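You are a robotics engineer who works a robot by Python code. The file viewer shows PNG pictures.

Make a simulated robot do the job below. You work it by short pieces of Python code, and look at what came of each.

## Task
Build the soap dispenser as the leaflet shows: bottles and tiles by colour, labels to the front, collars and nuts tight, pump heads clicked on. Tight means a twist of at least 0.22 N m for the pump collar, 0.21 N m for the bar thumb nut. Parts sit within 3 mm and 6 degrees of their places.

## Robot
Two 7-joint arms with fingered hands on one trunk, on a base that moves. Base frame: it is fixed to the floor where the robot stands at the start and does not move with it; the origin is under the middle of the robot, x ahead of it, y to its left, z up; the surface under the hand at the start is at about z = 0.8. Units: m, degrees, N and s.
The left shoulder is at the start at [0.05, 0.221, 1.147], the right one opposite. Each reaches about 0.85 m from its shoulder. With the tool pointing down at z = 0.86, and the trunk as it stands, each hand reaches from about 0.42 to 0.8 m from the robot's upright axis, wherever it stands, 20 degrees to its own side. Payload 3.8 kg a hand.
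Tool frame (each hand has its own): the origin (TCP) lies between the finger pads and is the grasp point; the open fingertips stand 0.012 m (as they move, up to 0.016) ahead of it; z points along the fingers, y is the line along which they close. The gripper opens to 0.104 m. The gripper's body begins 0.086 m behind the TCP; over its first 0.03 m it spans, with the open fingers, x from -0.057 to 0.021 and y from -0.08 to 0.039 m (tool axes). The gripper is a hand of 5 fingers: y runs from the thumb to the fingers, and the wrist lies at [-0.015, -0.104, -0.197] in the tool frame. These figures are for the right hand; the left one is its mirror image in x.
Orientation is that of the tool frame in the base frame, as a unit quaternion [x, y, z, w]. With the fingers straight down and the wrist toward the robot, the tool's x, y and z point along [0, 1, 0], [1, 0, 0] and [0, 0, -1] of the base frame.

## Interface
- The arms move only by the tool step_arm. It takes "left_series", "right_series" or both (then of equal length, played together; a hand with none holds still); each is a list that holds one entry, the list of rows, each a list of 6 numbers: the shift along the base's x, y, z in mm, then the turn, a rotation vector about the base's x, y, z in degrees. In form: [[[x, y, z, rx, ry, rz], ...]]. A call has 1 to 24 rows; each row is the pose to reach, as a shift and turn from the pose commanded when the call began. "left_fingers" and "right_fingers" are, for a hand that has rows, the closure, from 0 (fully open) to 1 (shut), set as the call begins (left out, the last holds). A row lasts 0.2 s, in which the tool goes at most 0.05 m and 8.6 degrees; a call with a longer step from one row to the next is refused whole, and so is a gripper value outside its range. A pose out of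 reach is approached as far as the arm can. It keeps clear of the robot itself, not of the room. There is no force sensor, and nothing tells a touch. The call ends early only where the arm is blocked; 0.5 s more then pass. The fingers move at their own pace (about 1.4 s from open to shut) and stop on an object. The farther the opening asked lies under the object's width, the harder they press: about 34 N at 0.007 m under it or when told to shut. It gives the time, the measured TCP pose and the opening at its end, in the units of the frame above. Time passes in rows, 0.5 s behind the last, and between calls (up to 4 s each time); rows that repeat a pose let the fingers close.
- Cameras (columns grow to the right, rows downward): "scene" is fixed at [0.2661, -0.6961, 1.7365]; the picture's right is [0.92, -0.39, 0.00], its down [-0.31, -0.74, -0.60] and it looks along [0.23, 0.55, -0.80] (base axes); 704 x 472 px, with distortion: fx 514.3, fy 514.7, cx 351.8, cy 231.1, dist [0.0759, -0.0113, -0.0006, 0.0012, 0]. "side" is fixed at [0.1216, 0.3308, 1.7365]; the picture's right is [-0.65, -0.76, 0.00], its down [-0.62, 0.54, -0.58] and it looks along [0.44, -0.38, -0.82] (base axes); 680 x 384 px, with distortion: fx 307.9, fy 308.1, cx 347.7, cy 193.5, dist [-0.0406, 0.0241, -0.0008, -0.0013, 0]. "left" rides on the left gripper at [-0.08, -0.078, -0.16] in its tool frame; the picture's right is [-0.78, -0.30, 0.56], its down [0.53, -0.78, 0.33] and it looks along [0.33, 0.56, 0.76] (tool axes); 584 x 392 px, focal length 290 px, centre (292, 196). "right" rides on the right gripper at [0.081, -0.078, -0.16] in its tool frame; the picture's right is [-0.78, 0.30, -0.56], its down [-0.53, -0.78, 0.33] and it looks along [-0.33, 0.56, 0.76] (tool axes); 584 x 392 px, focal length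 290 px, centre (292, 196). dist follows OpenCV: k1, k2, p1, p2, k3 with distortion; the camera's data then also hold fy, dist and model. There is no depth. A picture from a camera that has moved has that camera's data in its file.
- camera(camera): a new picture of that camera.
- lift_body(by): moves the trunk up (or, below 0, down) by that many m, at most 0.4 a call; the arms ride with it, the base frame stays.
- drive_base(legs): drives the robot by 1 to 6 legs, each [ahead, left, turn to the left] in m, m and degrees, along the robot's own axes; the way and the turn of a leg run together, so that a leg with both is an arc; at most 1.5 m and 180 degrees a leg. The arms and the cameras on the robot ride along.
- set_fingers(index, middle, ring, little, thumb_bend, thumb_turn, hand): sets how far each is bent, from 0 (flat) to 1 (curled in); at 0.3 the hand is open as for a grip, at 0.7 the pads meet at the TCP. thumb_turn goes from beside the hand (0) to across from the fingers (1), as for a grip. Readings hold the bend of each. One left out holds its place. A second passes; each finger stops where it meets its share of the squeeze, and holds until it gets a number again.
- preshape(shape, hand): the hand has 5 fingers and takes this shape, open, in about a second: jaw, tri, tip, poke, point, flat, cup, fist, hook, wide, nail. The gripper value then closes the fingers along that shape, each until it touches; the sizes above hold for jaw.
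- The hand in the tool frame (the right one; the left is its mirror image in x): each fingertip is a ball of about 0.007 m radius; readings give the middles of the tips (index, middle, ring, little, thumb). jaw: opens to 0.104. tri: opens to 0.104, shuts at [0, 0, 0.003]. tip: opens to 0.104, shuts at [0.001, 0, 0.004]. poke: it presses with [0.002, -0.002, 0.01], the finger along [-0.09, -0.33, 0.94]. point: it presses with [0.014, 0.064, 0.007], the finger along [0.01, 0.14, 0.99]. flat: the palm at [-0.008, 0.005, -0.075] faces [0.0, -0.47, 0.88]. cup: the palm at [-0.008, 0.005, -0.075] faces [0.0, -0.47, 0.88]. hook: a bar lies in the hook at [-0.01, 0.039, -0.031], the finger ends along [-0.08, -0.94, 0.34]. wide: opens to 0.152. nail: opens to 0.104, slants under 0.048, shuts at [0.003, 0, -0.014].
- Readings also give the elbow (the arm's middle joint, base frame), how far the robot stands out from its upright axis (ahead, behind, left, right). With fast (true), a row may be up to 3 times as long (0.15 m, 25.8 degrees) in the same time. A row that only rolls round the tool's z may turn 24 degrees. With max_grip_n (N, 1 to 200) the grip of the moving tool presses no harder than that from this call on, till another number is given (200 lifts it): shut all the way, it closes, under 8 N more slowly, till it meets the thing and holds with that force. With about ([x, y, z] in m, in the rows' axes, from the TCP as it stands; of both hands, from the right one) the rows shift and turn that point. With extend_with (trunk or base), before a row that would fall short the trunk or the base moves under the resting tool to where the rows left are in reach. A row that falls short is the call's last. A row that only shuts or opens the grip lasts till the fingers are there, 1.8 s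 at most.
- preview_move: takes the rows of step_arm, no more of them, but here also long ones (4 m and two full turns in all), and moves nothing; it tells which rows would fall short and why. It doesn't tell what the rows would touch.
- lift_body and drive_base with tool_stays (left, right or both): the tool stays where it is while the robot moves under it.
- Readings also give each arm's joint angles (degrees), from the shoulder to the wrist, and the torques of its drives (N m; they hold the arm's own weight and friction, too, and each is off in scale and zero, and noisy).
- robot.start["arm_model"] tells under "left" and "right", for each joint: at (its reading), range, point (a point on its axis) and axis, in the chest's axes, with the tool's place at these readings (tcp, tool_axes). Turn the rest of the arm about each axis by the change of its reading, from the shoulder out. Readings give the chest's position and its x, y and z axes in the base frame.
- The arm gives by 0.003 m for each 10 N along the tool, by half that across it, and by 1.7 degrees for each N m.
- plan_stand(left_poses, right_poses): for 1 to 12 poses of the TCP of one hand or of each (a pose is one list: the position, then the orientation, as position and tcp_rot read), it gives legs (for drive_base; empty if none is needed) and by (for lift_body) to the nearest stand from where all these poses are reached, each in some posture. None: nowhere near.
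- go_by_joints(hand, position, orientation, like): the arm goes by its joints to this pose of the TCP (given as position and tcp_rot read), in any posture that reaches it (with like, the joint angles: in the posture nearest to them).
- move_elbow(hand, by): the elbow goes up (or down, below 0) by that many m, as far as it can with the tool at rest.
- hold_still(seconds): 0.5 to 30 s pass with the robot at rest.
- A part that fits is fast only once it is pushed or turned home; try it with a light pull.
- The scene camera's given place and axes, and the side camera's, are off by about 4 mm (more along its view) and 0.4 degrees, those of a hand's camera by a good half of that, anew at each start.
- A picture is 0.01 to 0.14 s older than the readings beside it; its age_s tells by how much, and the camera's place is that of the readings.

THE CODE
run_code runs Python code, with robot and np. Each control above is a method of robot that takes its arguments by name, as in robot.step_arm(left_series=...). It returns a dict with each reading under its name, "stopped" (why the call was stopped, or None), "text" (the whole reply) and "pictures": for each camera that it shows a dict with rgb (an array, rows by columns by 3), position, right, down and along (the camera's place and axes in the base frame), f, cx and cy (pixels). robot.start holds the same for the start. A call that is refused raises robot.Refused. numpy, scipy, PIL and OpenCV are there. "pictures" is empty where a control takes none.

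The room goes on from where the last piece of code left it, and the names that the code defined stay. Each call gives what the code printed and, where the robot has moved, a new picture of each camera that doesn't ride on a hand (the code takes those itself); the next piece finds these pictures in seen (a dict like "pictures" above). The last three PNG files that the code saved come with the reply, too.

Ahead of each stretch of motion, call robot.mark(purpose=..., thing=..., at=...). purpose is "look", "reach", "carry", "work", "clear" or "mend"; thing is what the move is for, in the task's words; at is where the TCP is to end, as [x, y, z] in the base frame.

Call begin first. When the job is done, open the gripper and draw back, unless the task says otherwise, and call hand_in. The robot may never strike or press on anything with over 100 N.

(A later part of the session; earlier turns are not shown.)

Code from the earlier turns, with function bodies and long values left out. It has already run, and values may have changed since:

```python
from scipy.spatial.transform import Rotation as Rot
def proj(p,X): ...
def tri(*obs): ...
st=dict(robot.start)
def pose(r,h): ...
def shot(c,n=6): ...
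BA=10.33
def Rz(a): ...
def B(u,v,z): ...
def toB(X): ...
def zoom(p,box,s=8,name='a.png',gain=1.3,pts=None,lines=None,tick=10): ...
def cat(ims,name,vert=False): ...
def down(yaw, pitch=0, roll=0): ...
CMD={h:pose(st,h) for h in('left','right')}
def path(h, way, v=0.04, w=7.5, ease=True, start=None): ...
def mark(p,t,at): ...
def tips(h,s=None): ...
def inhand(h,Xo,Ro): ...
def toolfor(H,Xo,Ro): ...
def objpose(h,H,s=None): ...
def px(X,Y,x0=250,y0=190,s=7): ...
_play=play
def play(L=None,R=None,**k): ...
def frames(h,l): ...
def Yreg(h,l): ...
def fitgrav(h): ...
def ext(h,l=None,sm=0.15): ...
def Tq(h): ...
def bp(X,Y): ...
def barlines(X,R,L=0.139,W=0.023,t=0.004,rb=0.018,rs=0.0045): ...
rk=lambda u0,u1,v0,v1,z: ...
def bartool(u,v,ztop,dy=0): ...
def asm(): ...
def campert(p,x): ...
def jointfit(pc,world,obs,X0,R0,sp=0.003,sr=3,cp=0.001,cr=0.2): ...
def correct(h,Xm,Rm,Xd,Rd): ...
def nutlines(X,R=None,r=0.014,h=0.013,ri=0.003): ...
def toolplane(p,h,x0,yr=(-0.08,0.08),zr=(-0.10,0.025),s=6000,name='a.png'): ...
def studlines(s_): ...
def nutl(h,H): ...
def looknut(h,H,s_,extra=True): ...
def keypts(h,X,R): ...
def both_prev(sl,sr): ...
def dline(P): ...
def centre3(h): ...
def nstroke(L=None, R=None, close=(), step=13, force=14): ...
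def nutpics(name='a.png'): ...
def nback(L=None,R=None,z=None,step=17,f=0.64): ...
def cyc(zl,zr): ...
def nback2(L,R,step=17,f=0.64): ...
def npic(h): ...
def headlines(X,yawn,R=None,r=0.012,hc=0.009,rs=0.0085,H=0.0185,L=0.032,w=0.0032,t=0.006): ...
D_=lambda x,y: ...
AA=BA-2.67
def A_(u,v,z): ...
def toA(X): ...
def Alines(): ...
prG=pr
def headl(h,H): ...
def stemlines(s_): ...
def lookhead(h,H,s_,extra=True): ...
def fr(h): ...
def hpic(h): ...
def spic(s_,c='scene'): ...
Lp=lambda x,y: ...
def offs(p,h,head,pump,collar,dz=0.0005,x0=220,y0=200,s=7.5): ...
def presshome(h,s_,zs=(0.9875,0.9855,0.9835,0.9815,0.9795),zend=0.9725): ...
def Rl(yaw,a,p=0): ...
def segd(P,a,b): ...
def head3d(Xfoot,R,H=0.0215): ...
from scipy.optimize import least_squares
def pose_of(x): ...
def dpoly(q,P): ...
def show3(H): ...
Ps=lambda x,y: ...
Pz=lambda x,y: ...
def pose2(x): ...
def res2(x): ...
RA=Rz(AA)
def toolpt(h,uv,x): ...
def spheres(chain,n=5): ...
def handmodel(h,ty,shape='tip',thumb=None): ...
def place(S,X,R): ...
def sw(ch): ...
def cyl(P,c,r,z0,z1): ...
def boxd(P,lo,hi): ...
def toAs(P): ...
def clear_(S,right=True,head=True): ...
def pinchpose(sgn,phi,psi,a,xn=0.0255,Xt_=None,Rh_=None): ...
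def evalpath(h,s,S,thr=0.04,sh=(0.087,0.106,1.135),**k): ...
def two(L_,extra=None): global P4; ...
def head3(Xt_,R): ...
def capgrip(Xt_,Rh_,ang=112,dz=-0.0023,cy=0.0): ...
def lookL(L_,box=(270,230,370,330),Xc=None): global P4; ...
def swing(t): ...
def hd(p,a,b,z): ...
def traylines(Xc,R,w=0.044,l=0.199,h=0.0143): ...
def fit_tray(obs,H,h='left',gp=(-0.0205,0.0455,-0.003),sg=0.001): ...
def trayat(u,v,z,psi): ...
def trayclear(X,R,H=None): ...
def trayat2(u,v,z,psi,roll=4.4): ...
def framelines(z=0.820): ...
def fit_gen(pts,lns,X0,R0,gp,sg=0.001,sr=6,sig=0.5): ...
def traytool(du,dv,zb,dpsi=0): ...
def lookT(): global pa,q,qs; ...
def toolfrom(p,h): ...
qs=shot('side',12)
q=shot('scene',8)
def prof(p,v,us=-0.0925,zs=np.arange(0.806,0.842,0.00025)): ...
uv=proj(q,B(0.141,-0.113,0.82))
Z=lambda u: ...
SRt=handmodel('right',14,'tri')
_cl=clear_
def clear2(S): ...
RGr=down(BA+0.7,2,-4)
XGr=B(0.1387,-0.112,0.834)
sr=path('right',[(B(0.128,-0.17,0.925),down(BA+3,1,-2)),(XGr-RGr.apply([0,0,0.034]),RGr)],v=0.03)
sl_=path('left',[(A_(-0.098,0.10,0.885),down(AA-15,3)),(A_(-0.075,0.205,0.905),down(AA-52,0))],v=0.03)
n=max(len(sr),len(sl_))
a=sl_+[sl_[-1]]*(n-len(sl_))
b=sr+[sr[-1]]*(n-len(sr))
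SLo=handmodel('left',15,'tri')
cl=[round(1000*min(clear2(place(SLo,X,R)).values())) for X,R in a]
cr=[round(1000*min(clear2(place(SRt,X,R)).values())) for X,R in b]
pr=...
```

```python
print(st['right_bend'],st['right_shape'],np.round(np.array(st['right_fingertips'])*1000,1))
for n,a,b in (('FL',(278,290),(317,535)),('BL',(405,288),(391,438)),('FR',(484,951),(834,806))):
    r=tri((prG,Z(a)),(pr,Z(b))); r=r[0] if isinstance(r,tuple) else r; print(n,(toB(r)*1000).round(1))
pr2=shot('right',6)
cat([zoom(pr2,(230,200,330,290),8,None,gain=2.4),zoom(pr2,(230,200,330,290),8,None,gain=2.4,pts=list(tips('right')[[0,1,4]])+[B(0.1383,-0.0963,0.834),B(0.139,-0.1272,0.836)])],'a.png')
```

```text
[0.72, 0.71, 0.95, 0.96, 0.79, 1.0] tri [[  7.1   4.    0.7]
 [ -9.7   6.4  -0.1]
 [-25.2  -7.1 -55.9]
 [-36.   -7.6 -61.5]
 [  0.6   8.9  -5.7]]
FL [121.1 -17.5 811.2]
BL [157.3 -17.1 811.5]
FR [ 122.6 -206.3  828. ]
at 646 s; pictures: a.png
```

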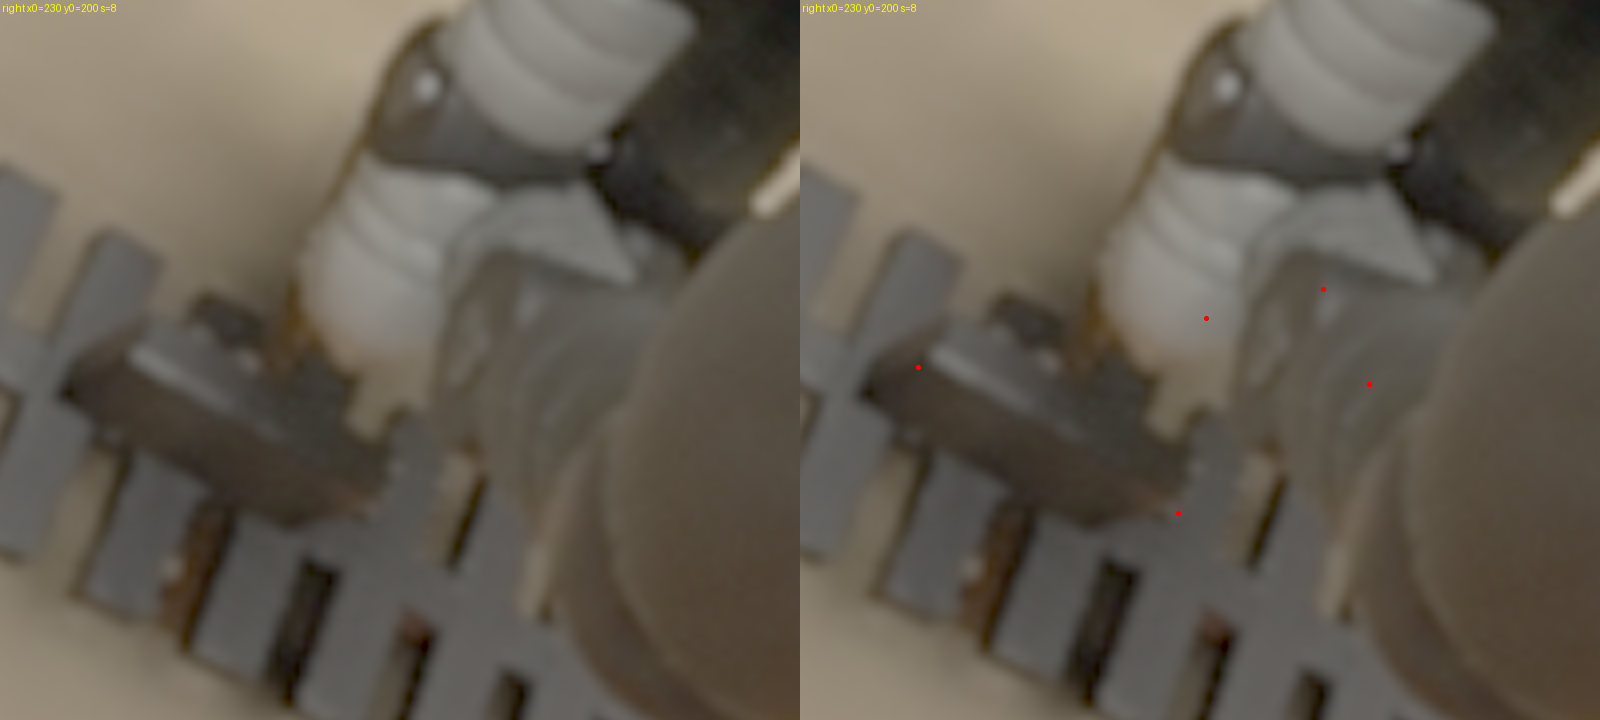

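```python
fin=[]
for a,b in (((222,170),(146,336)),((340,540),(368,478))):
    r=tri((prG,px(*a,150,180,9)),(pr2,px(*b,230,200,8))); r=r[0] if isinstance(r,tuple) else r; fin.append(r); print((toB(r)*1000).round(1))
play(R=[CMD['right']]*3,rf=0.55); print(st['right_bend'],np.round(np.array(st['right_fingertips'])*1000,1)[[0,1,4]])
pr=shot('right',6); zoom(pr,(110,150,360,340),6,'a.png',gain=1.8,pts=fin)
```

```text
[140.  -96.1 837.7]
[ 141.  -124.8  835.7]
right t 649.9 B [ 136.5 -111.6  870.5] err [-0.7 -2.1  2.6] [0.3 0.1 0.2] open 0.047 q [113.2, 44.6, -121.5, 98.5, 56.7, -50.2, 69.7] tq [10.91, -0.12, 9.49, -1.03, -0.31, 0.4, 0.22]
[0.52, 0.52, 0.95, 0.96, 0.52, 1.0] [[  8.2  31.    4.2]
 [ -9.6  29.7   3.5]
 [ -0.5 -31.8   2.6]]
at 650 s; pictures: scene, side, a.png
```

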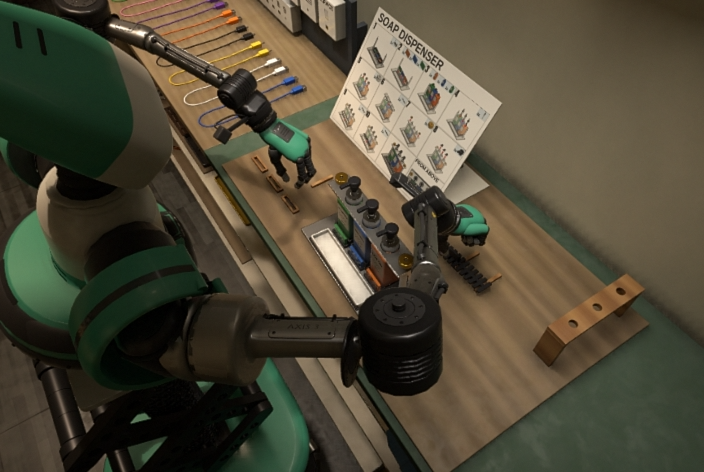

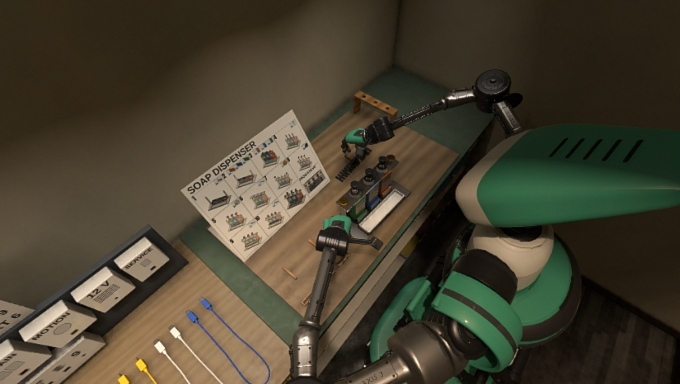

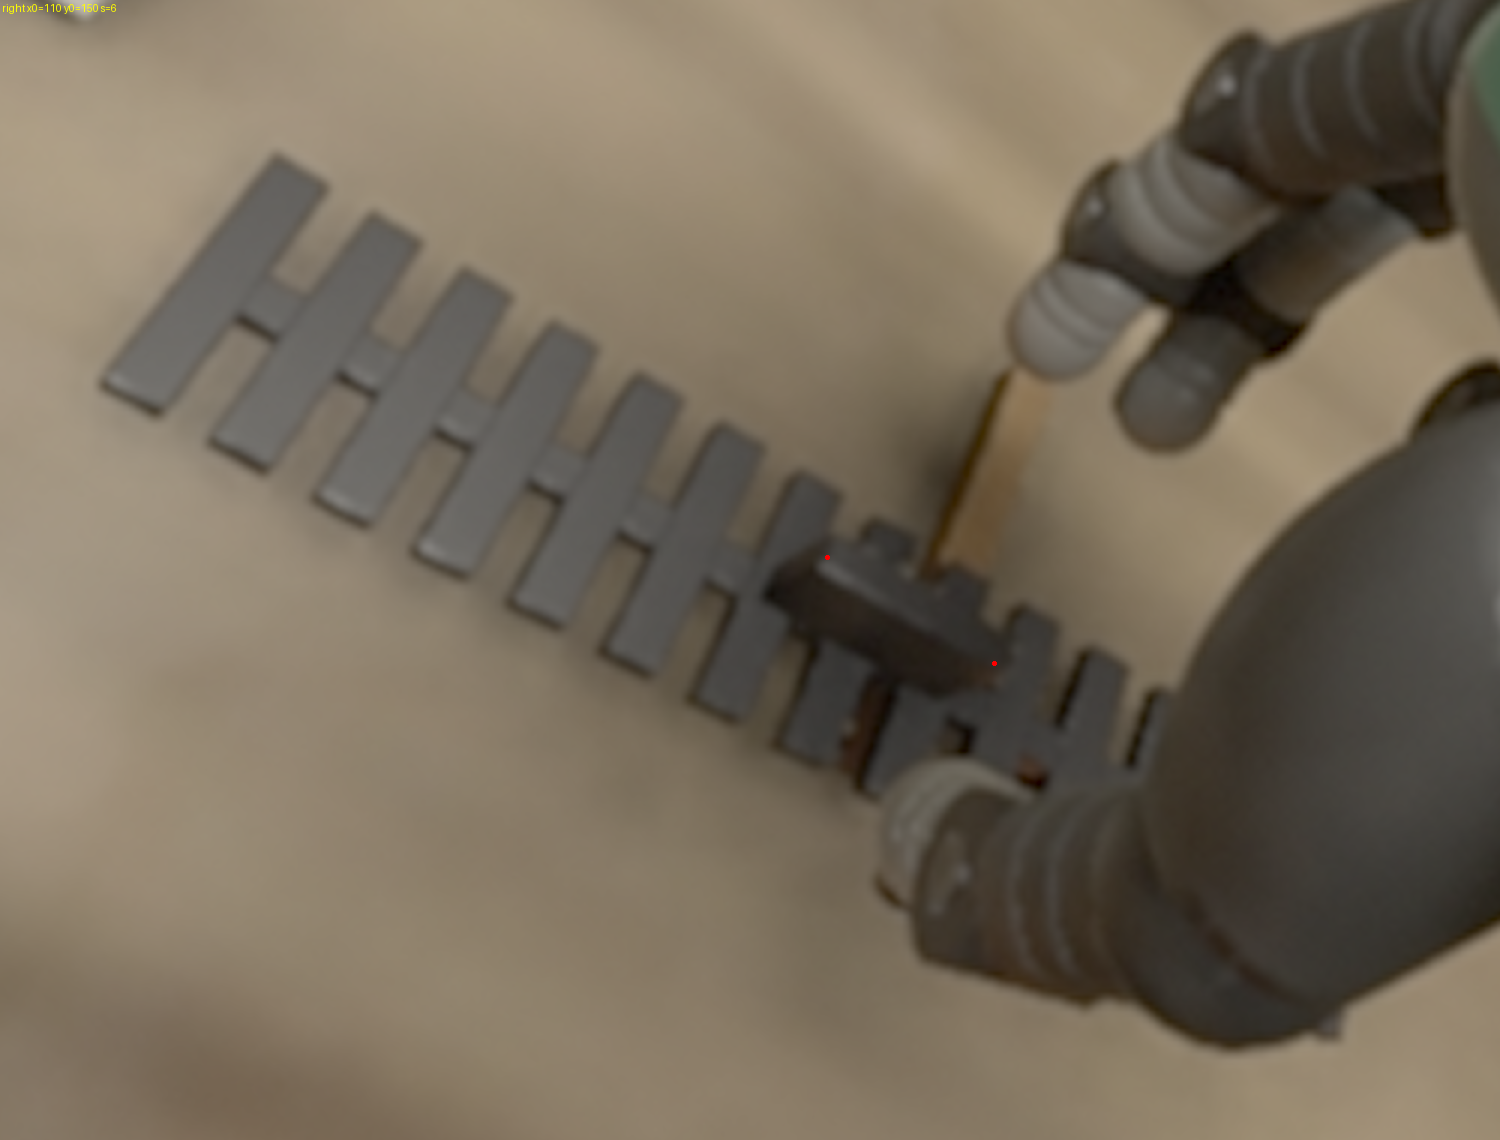

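```python
gw,gl,fh=0.018,0.0945,0.0165
def gratelines(X,R):
    o=[[X+R.apply([a*gw,b*gl,z]) for a,b in ((-1,-1),(-1,1),(1,1),(1,-1),(-1,-1))] for z in (0,)]
    o+=[[X+R.apply([a*0.0025,b*0.015,z]) for a,b in ((-1,-1),(-1,1),(1,1),(1,-1),(-1,-1))] for z in (0,fh)]
    return o
FL=[(101,381),(207,440),(314,496),(412,549),(507,602),(600,652),(690,700),(776,745)]; BL=[(276,152),(373,211),(464,266),(554,320),(639,372),(722,421),(802,470)]
pts=[(pr,[-gw,gl-0.013*k,0],px(*u,110,150,6)) for k,u in enumerate(FL)]+[(pr,[gw,gl-0.013*k,0],px(*u,110,150,6)) for k,u in enumerate(BL)]
pts+=[(prG,[-gw,gl,0],Z((278,290))),(prG,[gw,gl,0],Z((405,288))),(prG,[-gw,-gl,0],px(192,738,170,290,8)),(prG,[gw,-gl,0],px(593,487,170,290,8))]
pts+=[(pr,[0,0.015,fh],px(829,553,110,150,6)),(prG,[0,0.015,fh],px(222,170,150,180,9)),(prG,[0,-0.015,fh],px(340,540,150,180,9))]
Xg,Rg=fit_gen(pts,[],B(0.14,-0.112,0.819),Rz(BA+0.7)*Rot.from_euler('x',-4,degrees=True),np.zeros(3),sg=0.005)
print(toB(Xg),np.degrees((Rz(BA).inv()*Rg).as_rotvec()))
zoom(pr,(110,150,360,340),6,'a.png',gain=1.8,lines=gratelines(Xg,Rg))
```

```text
fit [-0.4  0.5  1.9] [-1.3  1.  -1. ] res [ 0.1  0.4  0.5  0.4  0.1  0.4  0.4  0.7  0.7  0.5  0.7  0.6  0.6  0.7
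  0.6  1.   0.9  0.8  0.5  0.5  0.5  0.5  0.2  0.4  0.3  0.3  0.2  0.4
  0.1  0.2  1.3 -1.2  1.   0.1 -1.5 -2.2  0.4 -1.6 -2.6  0.4 -0.1 -1.2
  0.5 -1.1]
[ 0.1397 -0.1114  0.8209] [-5.2847  0.9673 -0.3317]
at 650 s; pictures: a.png
```

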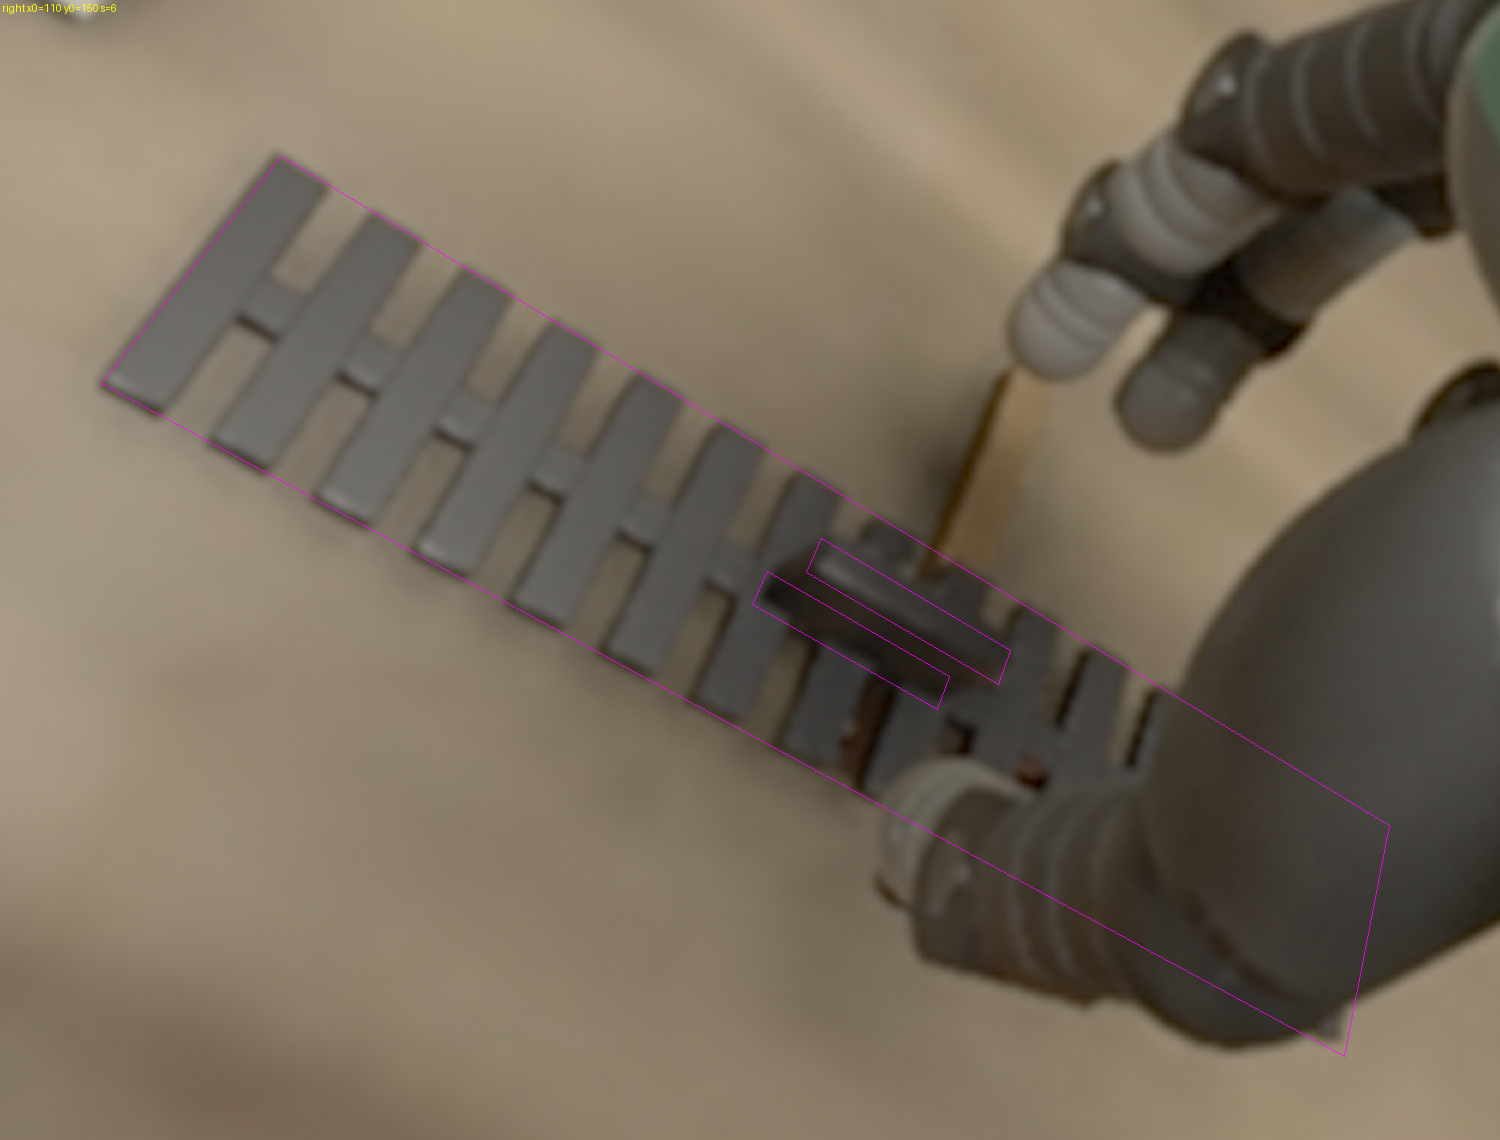

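```python
RGr=down(BA,2,-5); XGr=Xg+Rg.apply([0.0005,0.0005,fh-0.002])
mark('reach','grate',XGr)
print({k:round(v*1000) for k,v in clear2(place(SRt,XGr,RGr)).items()})
play(R=[(XGr-RGr.apply([0,0,d]),RGr) for d in (0.027,0.018,0.010,0.004,0.001,0)],rf=0.80); fr('right')
pr=shot('right',5); XR,RR=pose(st,'right'); print('fin top in tool',RR.inv().apply(Xg+Rg.apply([0,0,fh])-XR))
cat([zoom(pr,(230,190,330,290),7.8,None,gain=2.4,lines=gratelines(Xg,Rg),pts=tips('right')[[0,1,4]]),zoom(pr,(230,190,330,290),7.8,None,gain=2.4)],'a.png')
```

```text
{'bar': 37, 'collar': 36, 'nut': 38, 'heads': 16, 'tiles': 135}
right t 651.6 B [ 141.6 -110.   833. ] err [ 1.2 -0.2 -2.2] [ 0.1  0.4 -0. ] open 0.0183 q [108.5, 41.9, -121.7, 95.0, 52.5, -49.5, 73.1] tq [11.17, 0.04, 9.25, -0.79, -0.33, 0.32, 0.25]
[  9.   17.5   4.2  -8.8  15.7   4.1  -0.3 -18.3   3.4] [-0.89 -0.5   1.76  0.02  0.04 -0.03] cmd z 0.8352
fin top in tool [-0.0003 -0.0015 -0.0043]
at 652 s; pictures: scene, side, a.png
```

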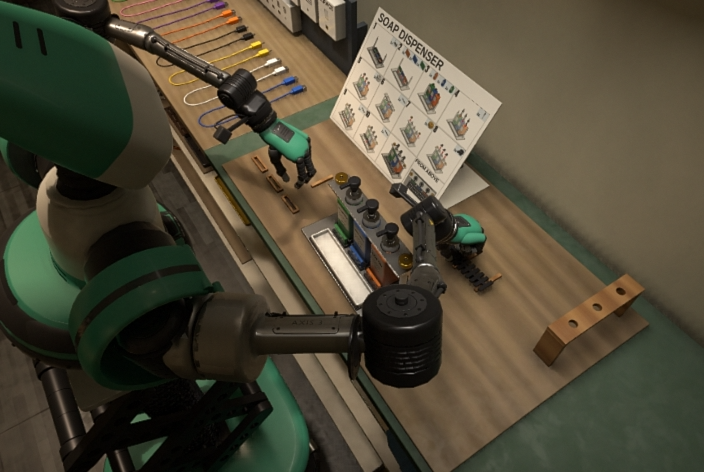

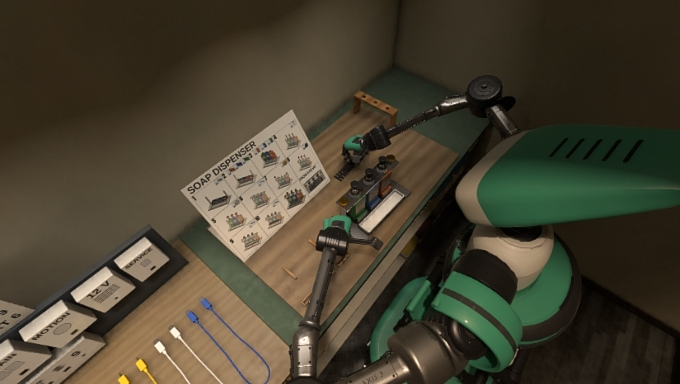

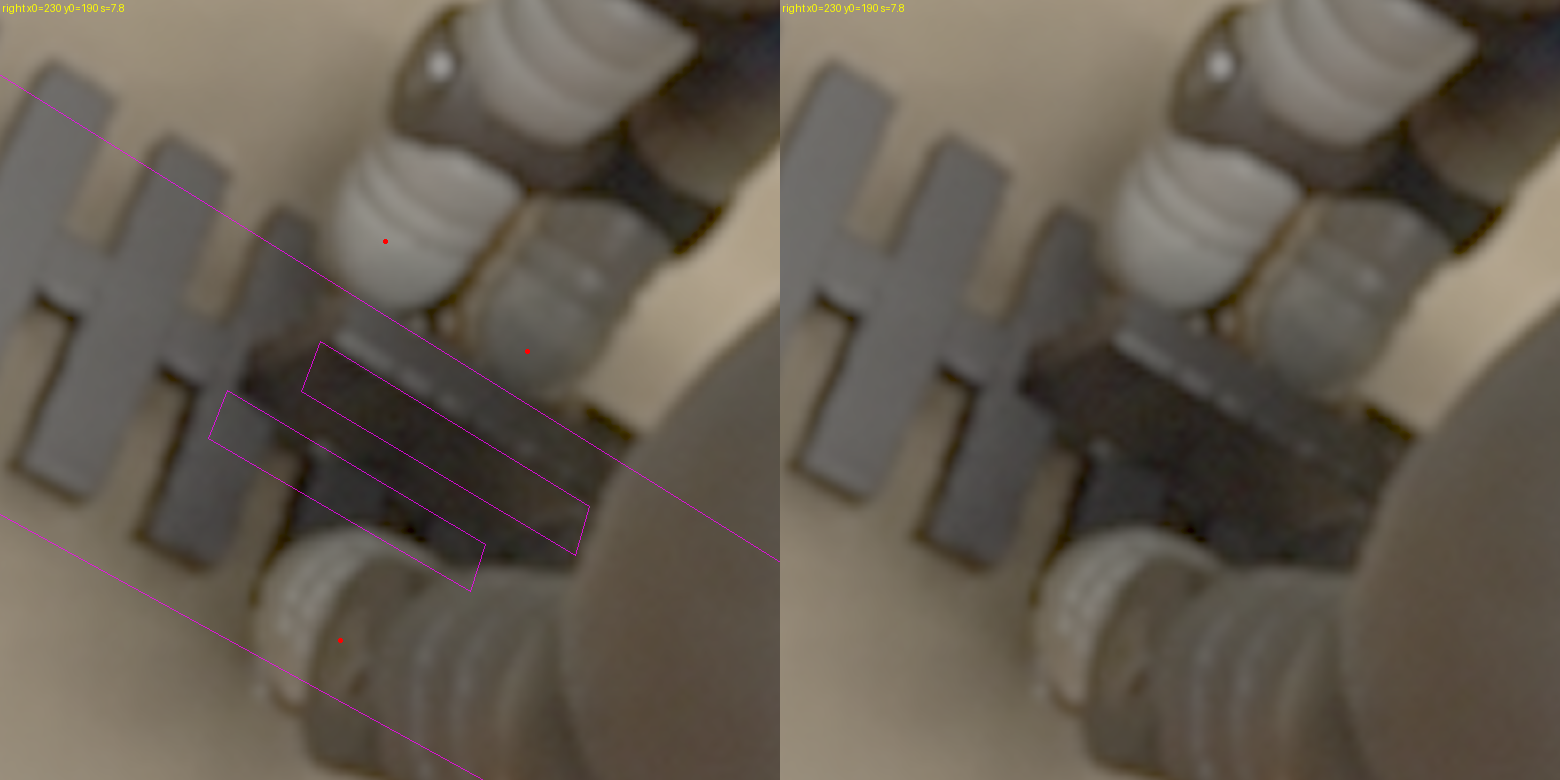

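```python
zoom(pr,(70,110,340,320),5.5,'a.png',gain=1.8,lines=gratelines(Xg,Rg),pts=[B(0.161,0.009,0.811)])
qs2=shot('side',8); q2=shot('scene',8)
cat([zoom(x,(325,135,385,195),12,None,gain=1.6,lines=gratelines(Xg,Rg)) for x in (qs,qs2)],'b.png')
cat([zoom(x,(440,245,510,305),10,None,gain=1.6,lines=gratelines(Xg,Rg)) for x in (q,q2)],'c.png')
print(toB(toolfrom(pr,'right')[0]),toB(XR))
```

```text
[ 0.1371 -0.1084  0.8396] [ 0.1416 -0.11    0.833 ]
at 652 s; pictures: a.png, b.png, c.png
```

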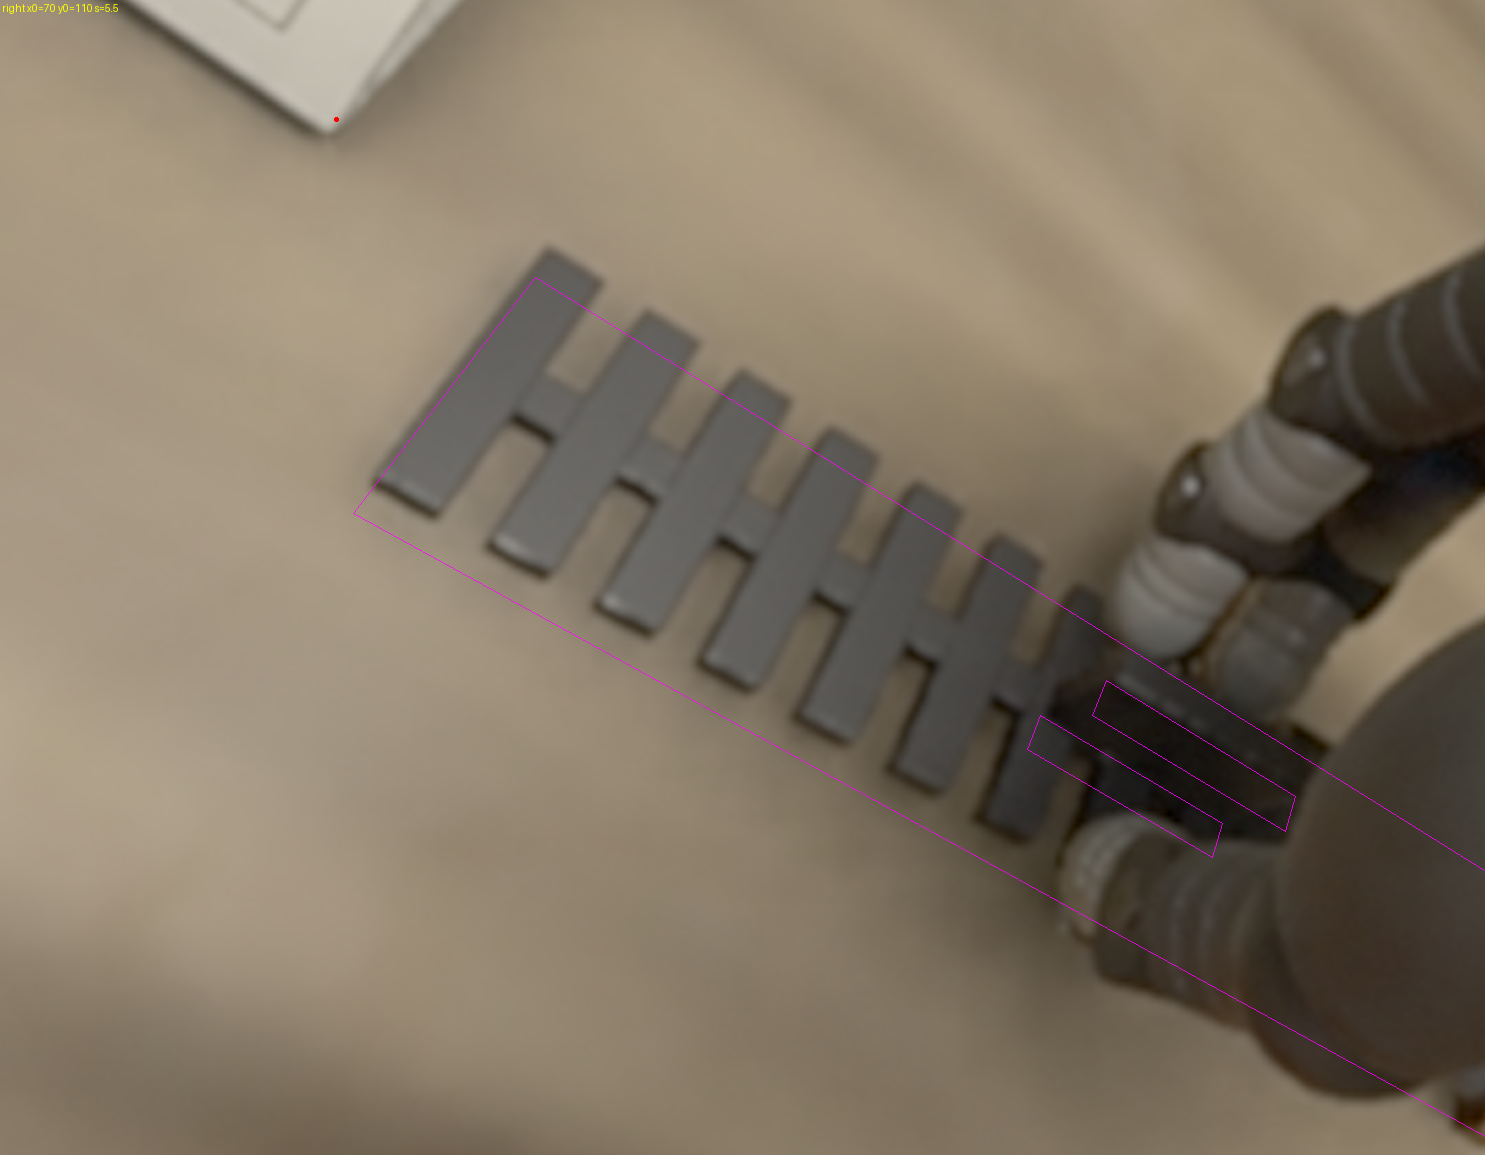

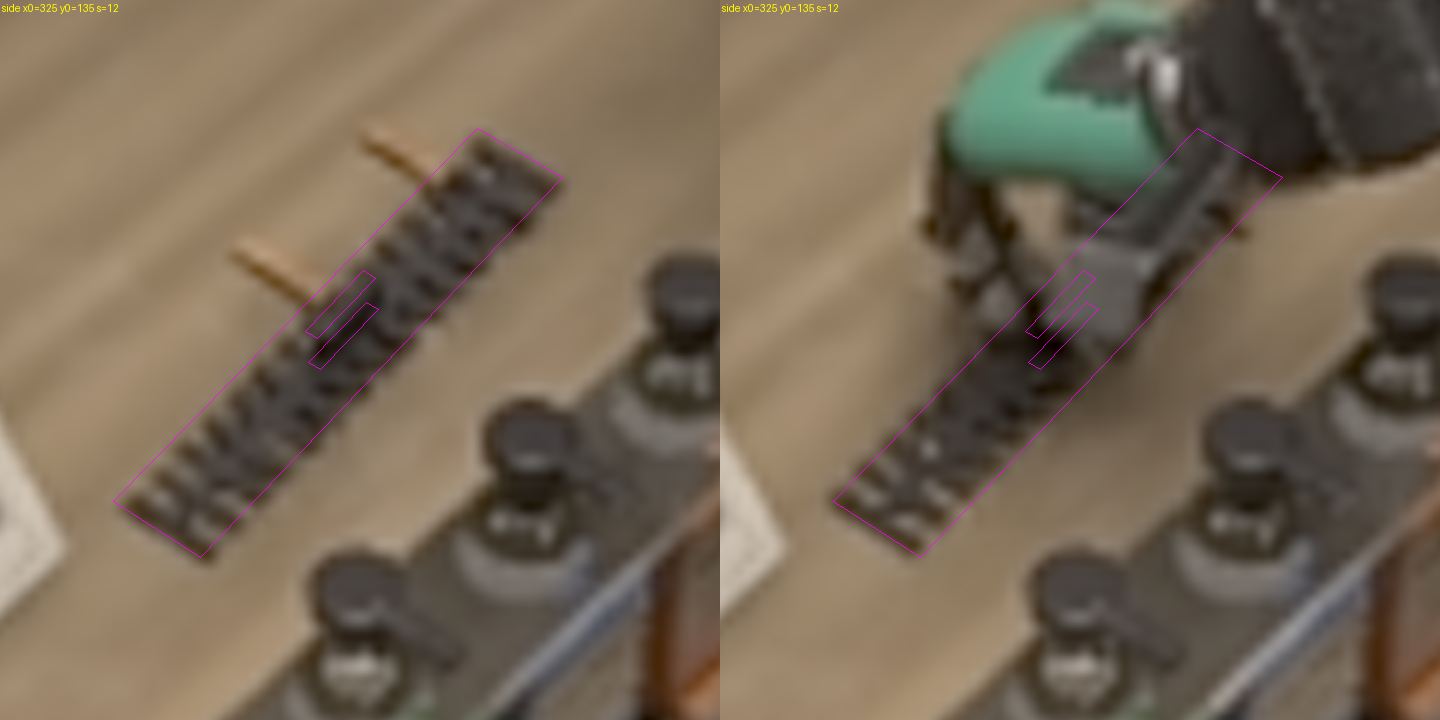

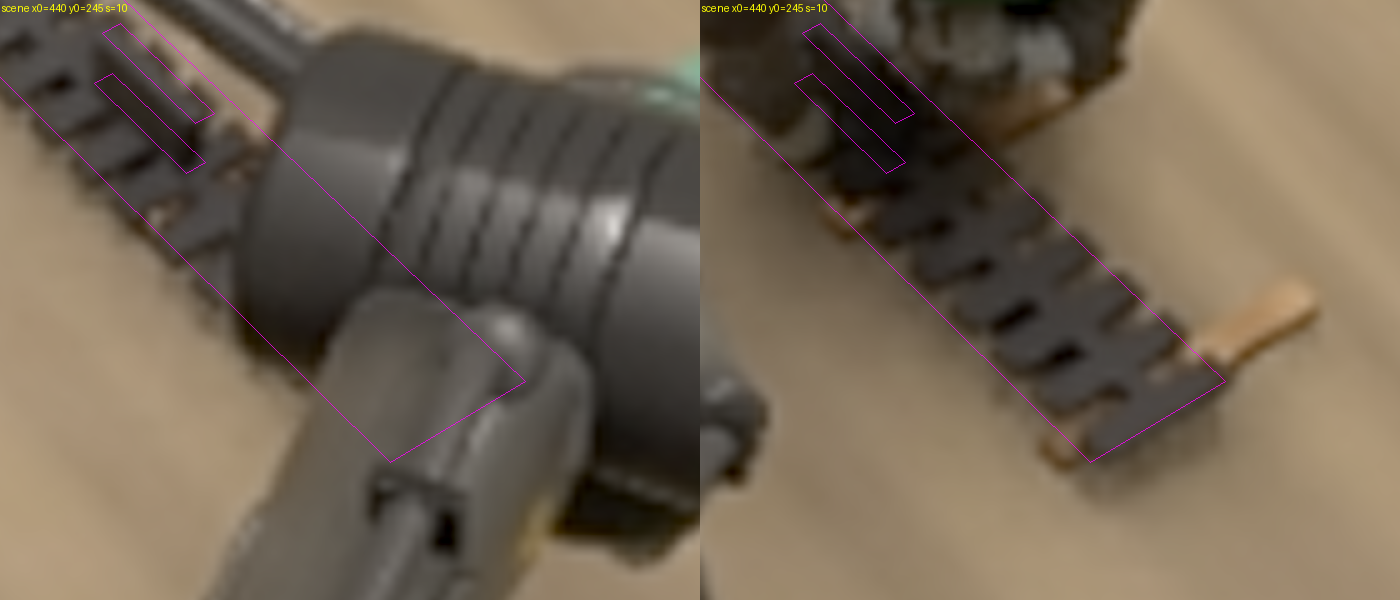

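```python
FL=[(372,480),(488,543),(596,603),(698,661),(794,715),(886,766),(975,815)]; BL=[(547,246),(646,309),(741,368),(830,426),(916,481),(999,533)]
pts=[(pr,[-gw,gl-0.013*k,0],px(*u,70,110,5.5)) for k,u in enumerate(FL)]+[(pr,[gw,gl-0.013*k,0],px(*u,70,110,5.5)) for k,u in enumerate(BL)]
def fit_plane(pts,X0,R0):
    def res(x):
        R=Rz(x[2])*R0; X=X0+[x[0],x[1],0]; return np.concatenate([proj(p,X+R.apply(l))-u for p,l,u in pts])
    s=least_squares(res,np.zeros(3),x_scale=[0.001,0.001,1]); print(s.x,s.fun.std()); return X0+[s.x[0],s.x[1],0],Rz(s.x[2])*R0
Xg2,Rg2=fit_plane(pts,Xg,Rg); dG=Xg2-Xg; Xg,Rg=Xg2,Rg2
X1=CMD['right'][0]+dG+Rz(BA).apply([-0.001,0,0.0022])
play(R=[(CMD['right'][0]+[0,0,0.0022],RGr),(X1,RGr)]); fr('right')
play(R=[(X1,RGr)]*3,rf=1.0,max_grip_n=16); fr('right')
pr=shot('right',5); zoom(pr,(70,110,340,320),5.5,'a.png',gain=1.8,lines=gratelines(Xg,Rg))
```

```text
[0.0041 0.0016 0.0123] 0.37176281700545544
right t 652.3 B [ 144.  -109.7  837.8] err [ 0.4 -0.9  0.4] [ 0.1  0.4 -0. ] open 0.0195 q [108.7, 41.6, -121.3, 94.4, 53.4, -49.6, 72.3] tq [11.0, -0.16, 9.3, -1.07, -0.28, 0.41, 0.15]
[  9.   17.5   4.2  -8.8  15.7   4.1  -0.3 -18.3   3.4] [-0.51 -0.37  1.3   0.02  0.16  0.09] cmd z 0.8374
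right t 654.2 B [ 144.3 -109.7  837.3] err [ 0.7 -0.9 -0.1] [ 0.1  0.4 -0. ] open 0.0 q [108.6, 41.5, -121.3, 94.3, 53.3, -49.6, 72.3] tq [11.44, 0.34, 9.3, -0.86, -0.31, 0.35, 0.22]
[ 9.   6.6  4.3 -7.8  8.5  3.1 -0.4 -7.6  3.2] [-1.27 -0.97  2.36  0.08  0.07  0.03] cmd z 0.8374
at 654 s; pictures: scene, side, a.png
```

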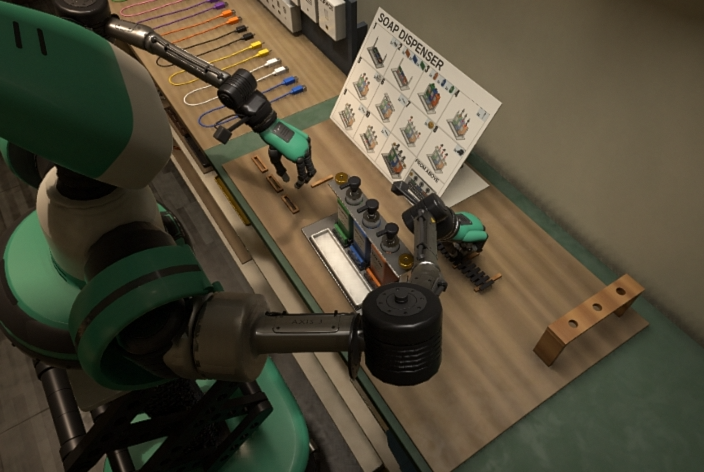

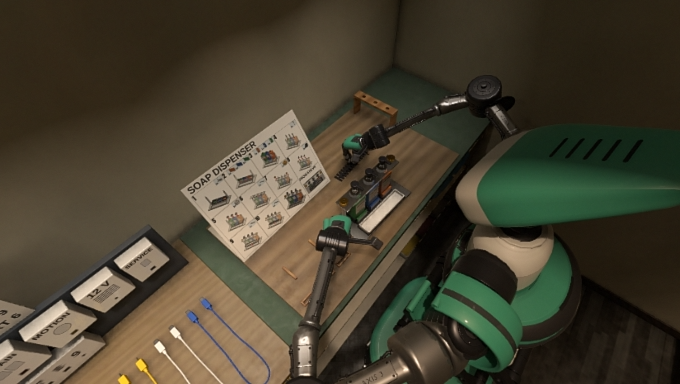

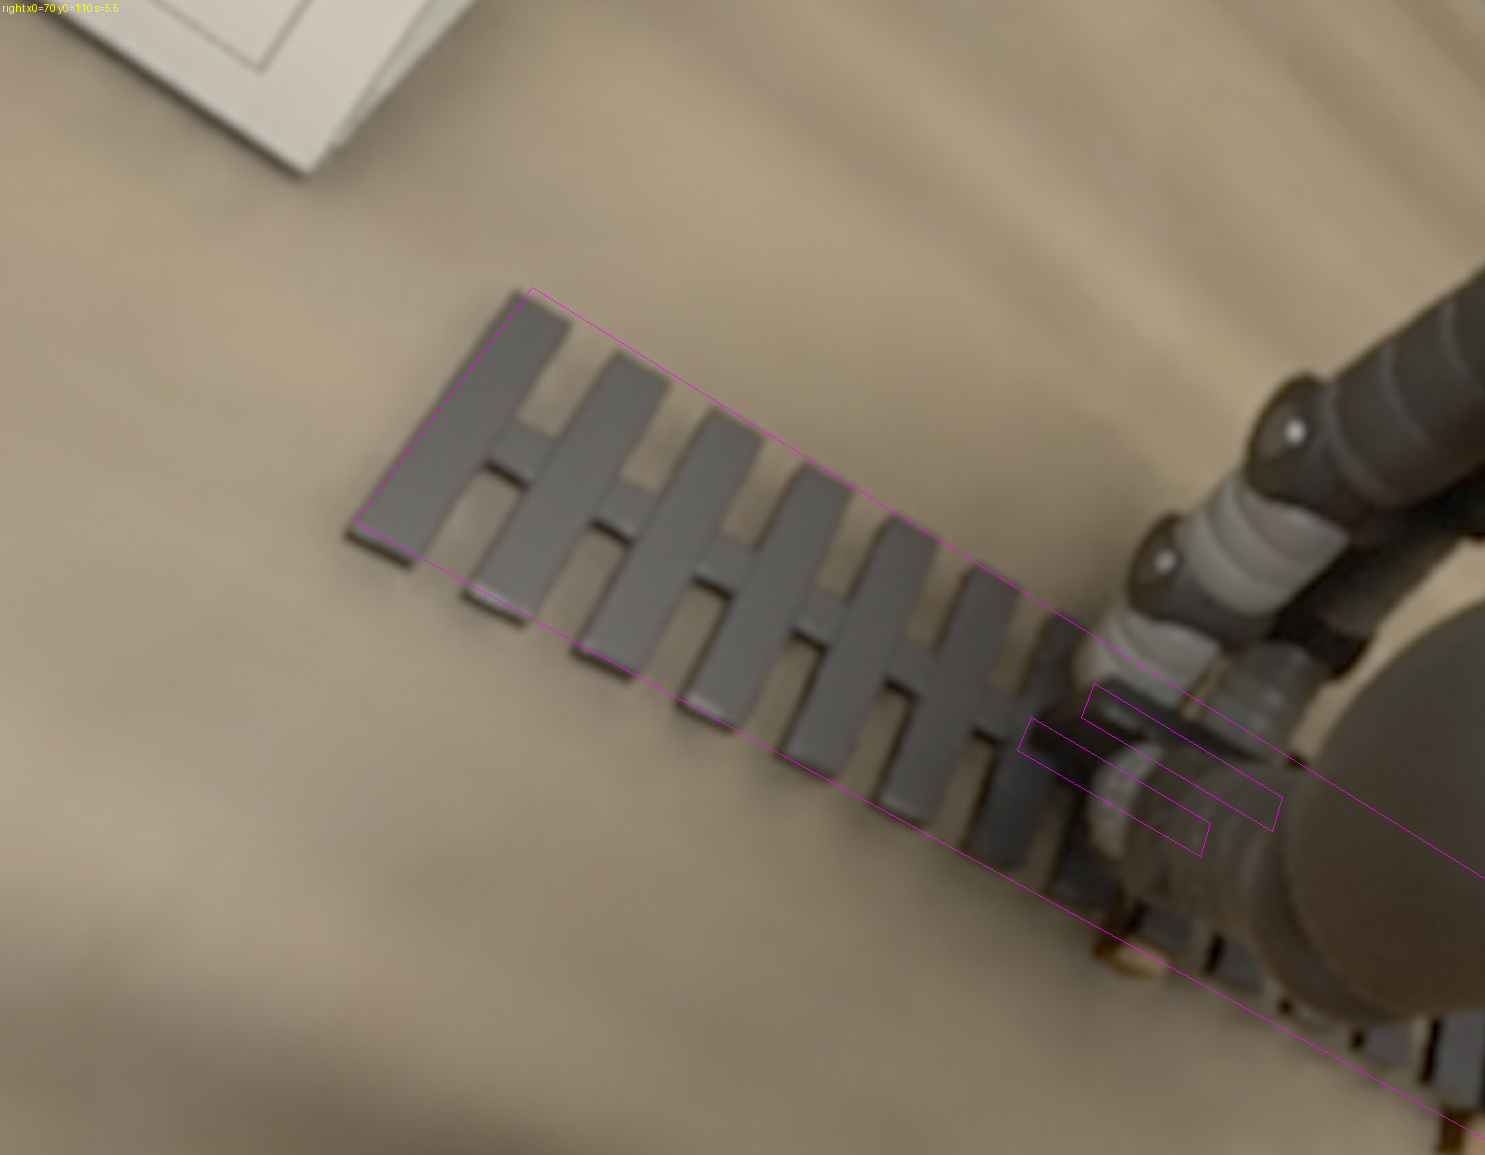

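```python
HG=inhand('right',Xg,Rg)
XGF=A_(-0.0697,0,0.8205)
mark('carry','grate',toolfor(HG,XGF,RA)[0])
X0,R0=CMD['right']
play(R=[(X0+[0,0,z],R0) for z in (0.004,0.012,0.022,0.03)]); fr('right')
pr=shot('right',5); q2=shot('scene',8); qs2=shot('side',8)
Lg=gratelines(*objpose('right',HG))
zoom(pr,(110,140,350,340),6,'a.png',gain=1.8,lines=Lg)
cat([zoom(q2,(415,205,510,305),7,None,gain=1.6,lines=Lg),zoom(qs2,(325,130,385,190),12,None,gain=1.6,lines=Lg)],'b.png')
```

```text
right t 655.3 B [ 143.4 -109.2  866.4] err [-0.3 -0.5 -1. ] [ 0.1  0.4 -0. ] open 0.0 q [112.3, 42.5, -121.3, 96.1, 56.8, -51.2, 70.1] tq [11.16, 0.09, 9.48, -1.42, -0.27, 0.33, 0.16]
[ 9.   6.6  4.3 -7.8  8.5  3.1 -0.4 -7.6  3.2] [-1.21 -1.19  2.25  0.07  0.16  0.08] cmd z 0.8674
at 655 s; pictures: scene, side, a.png, b.png
```

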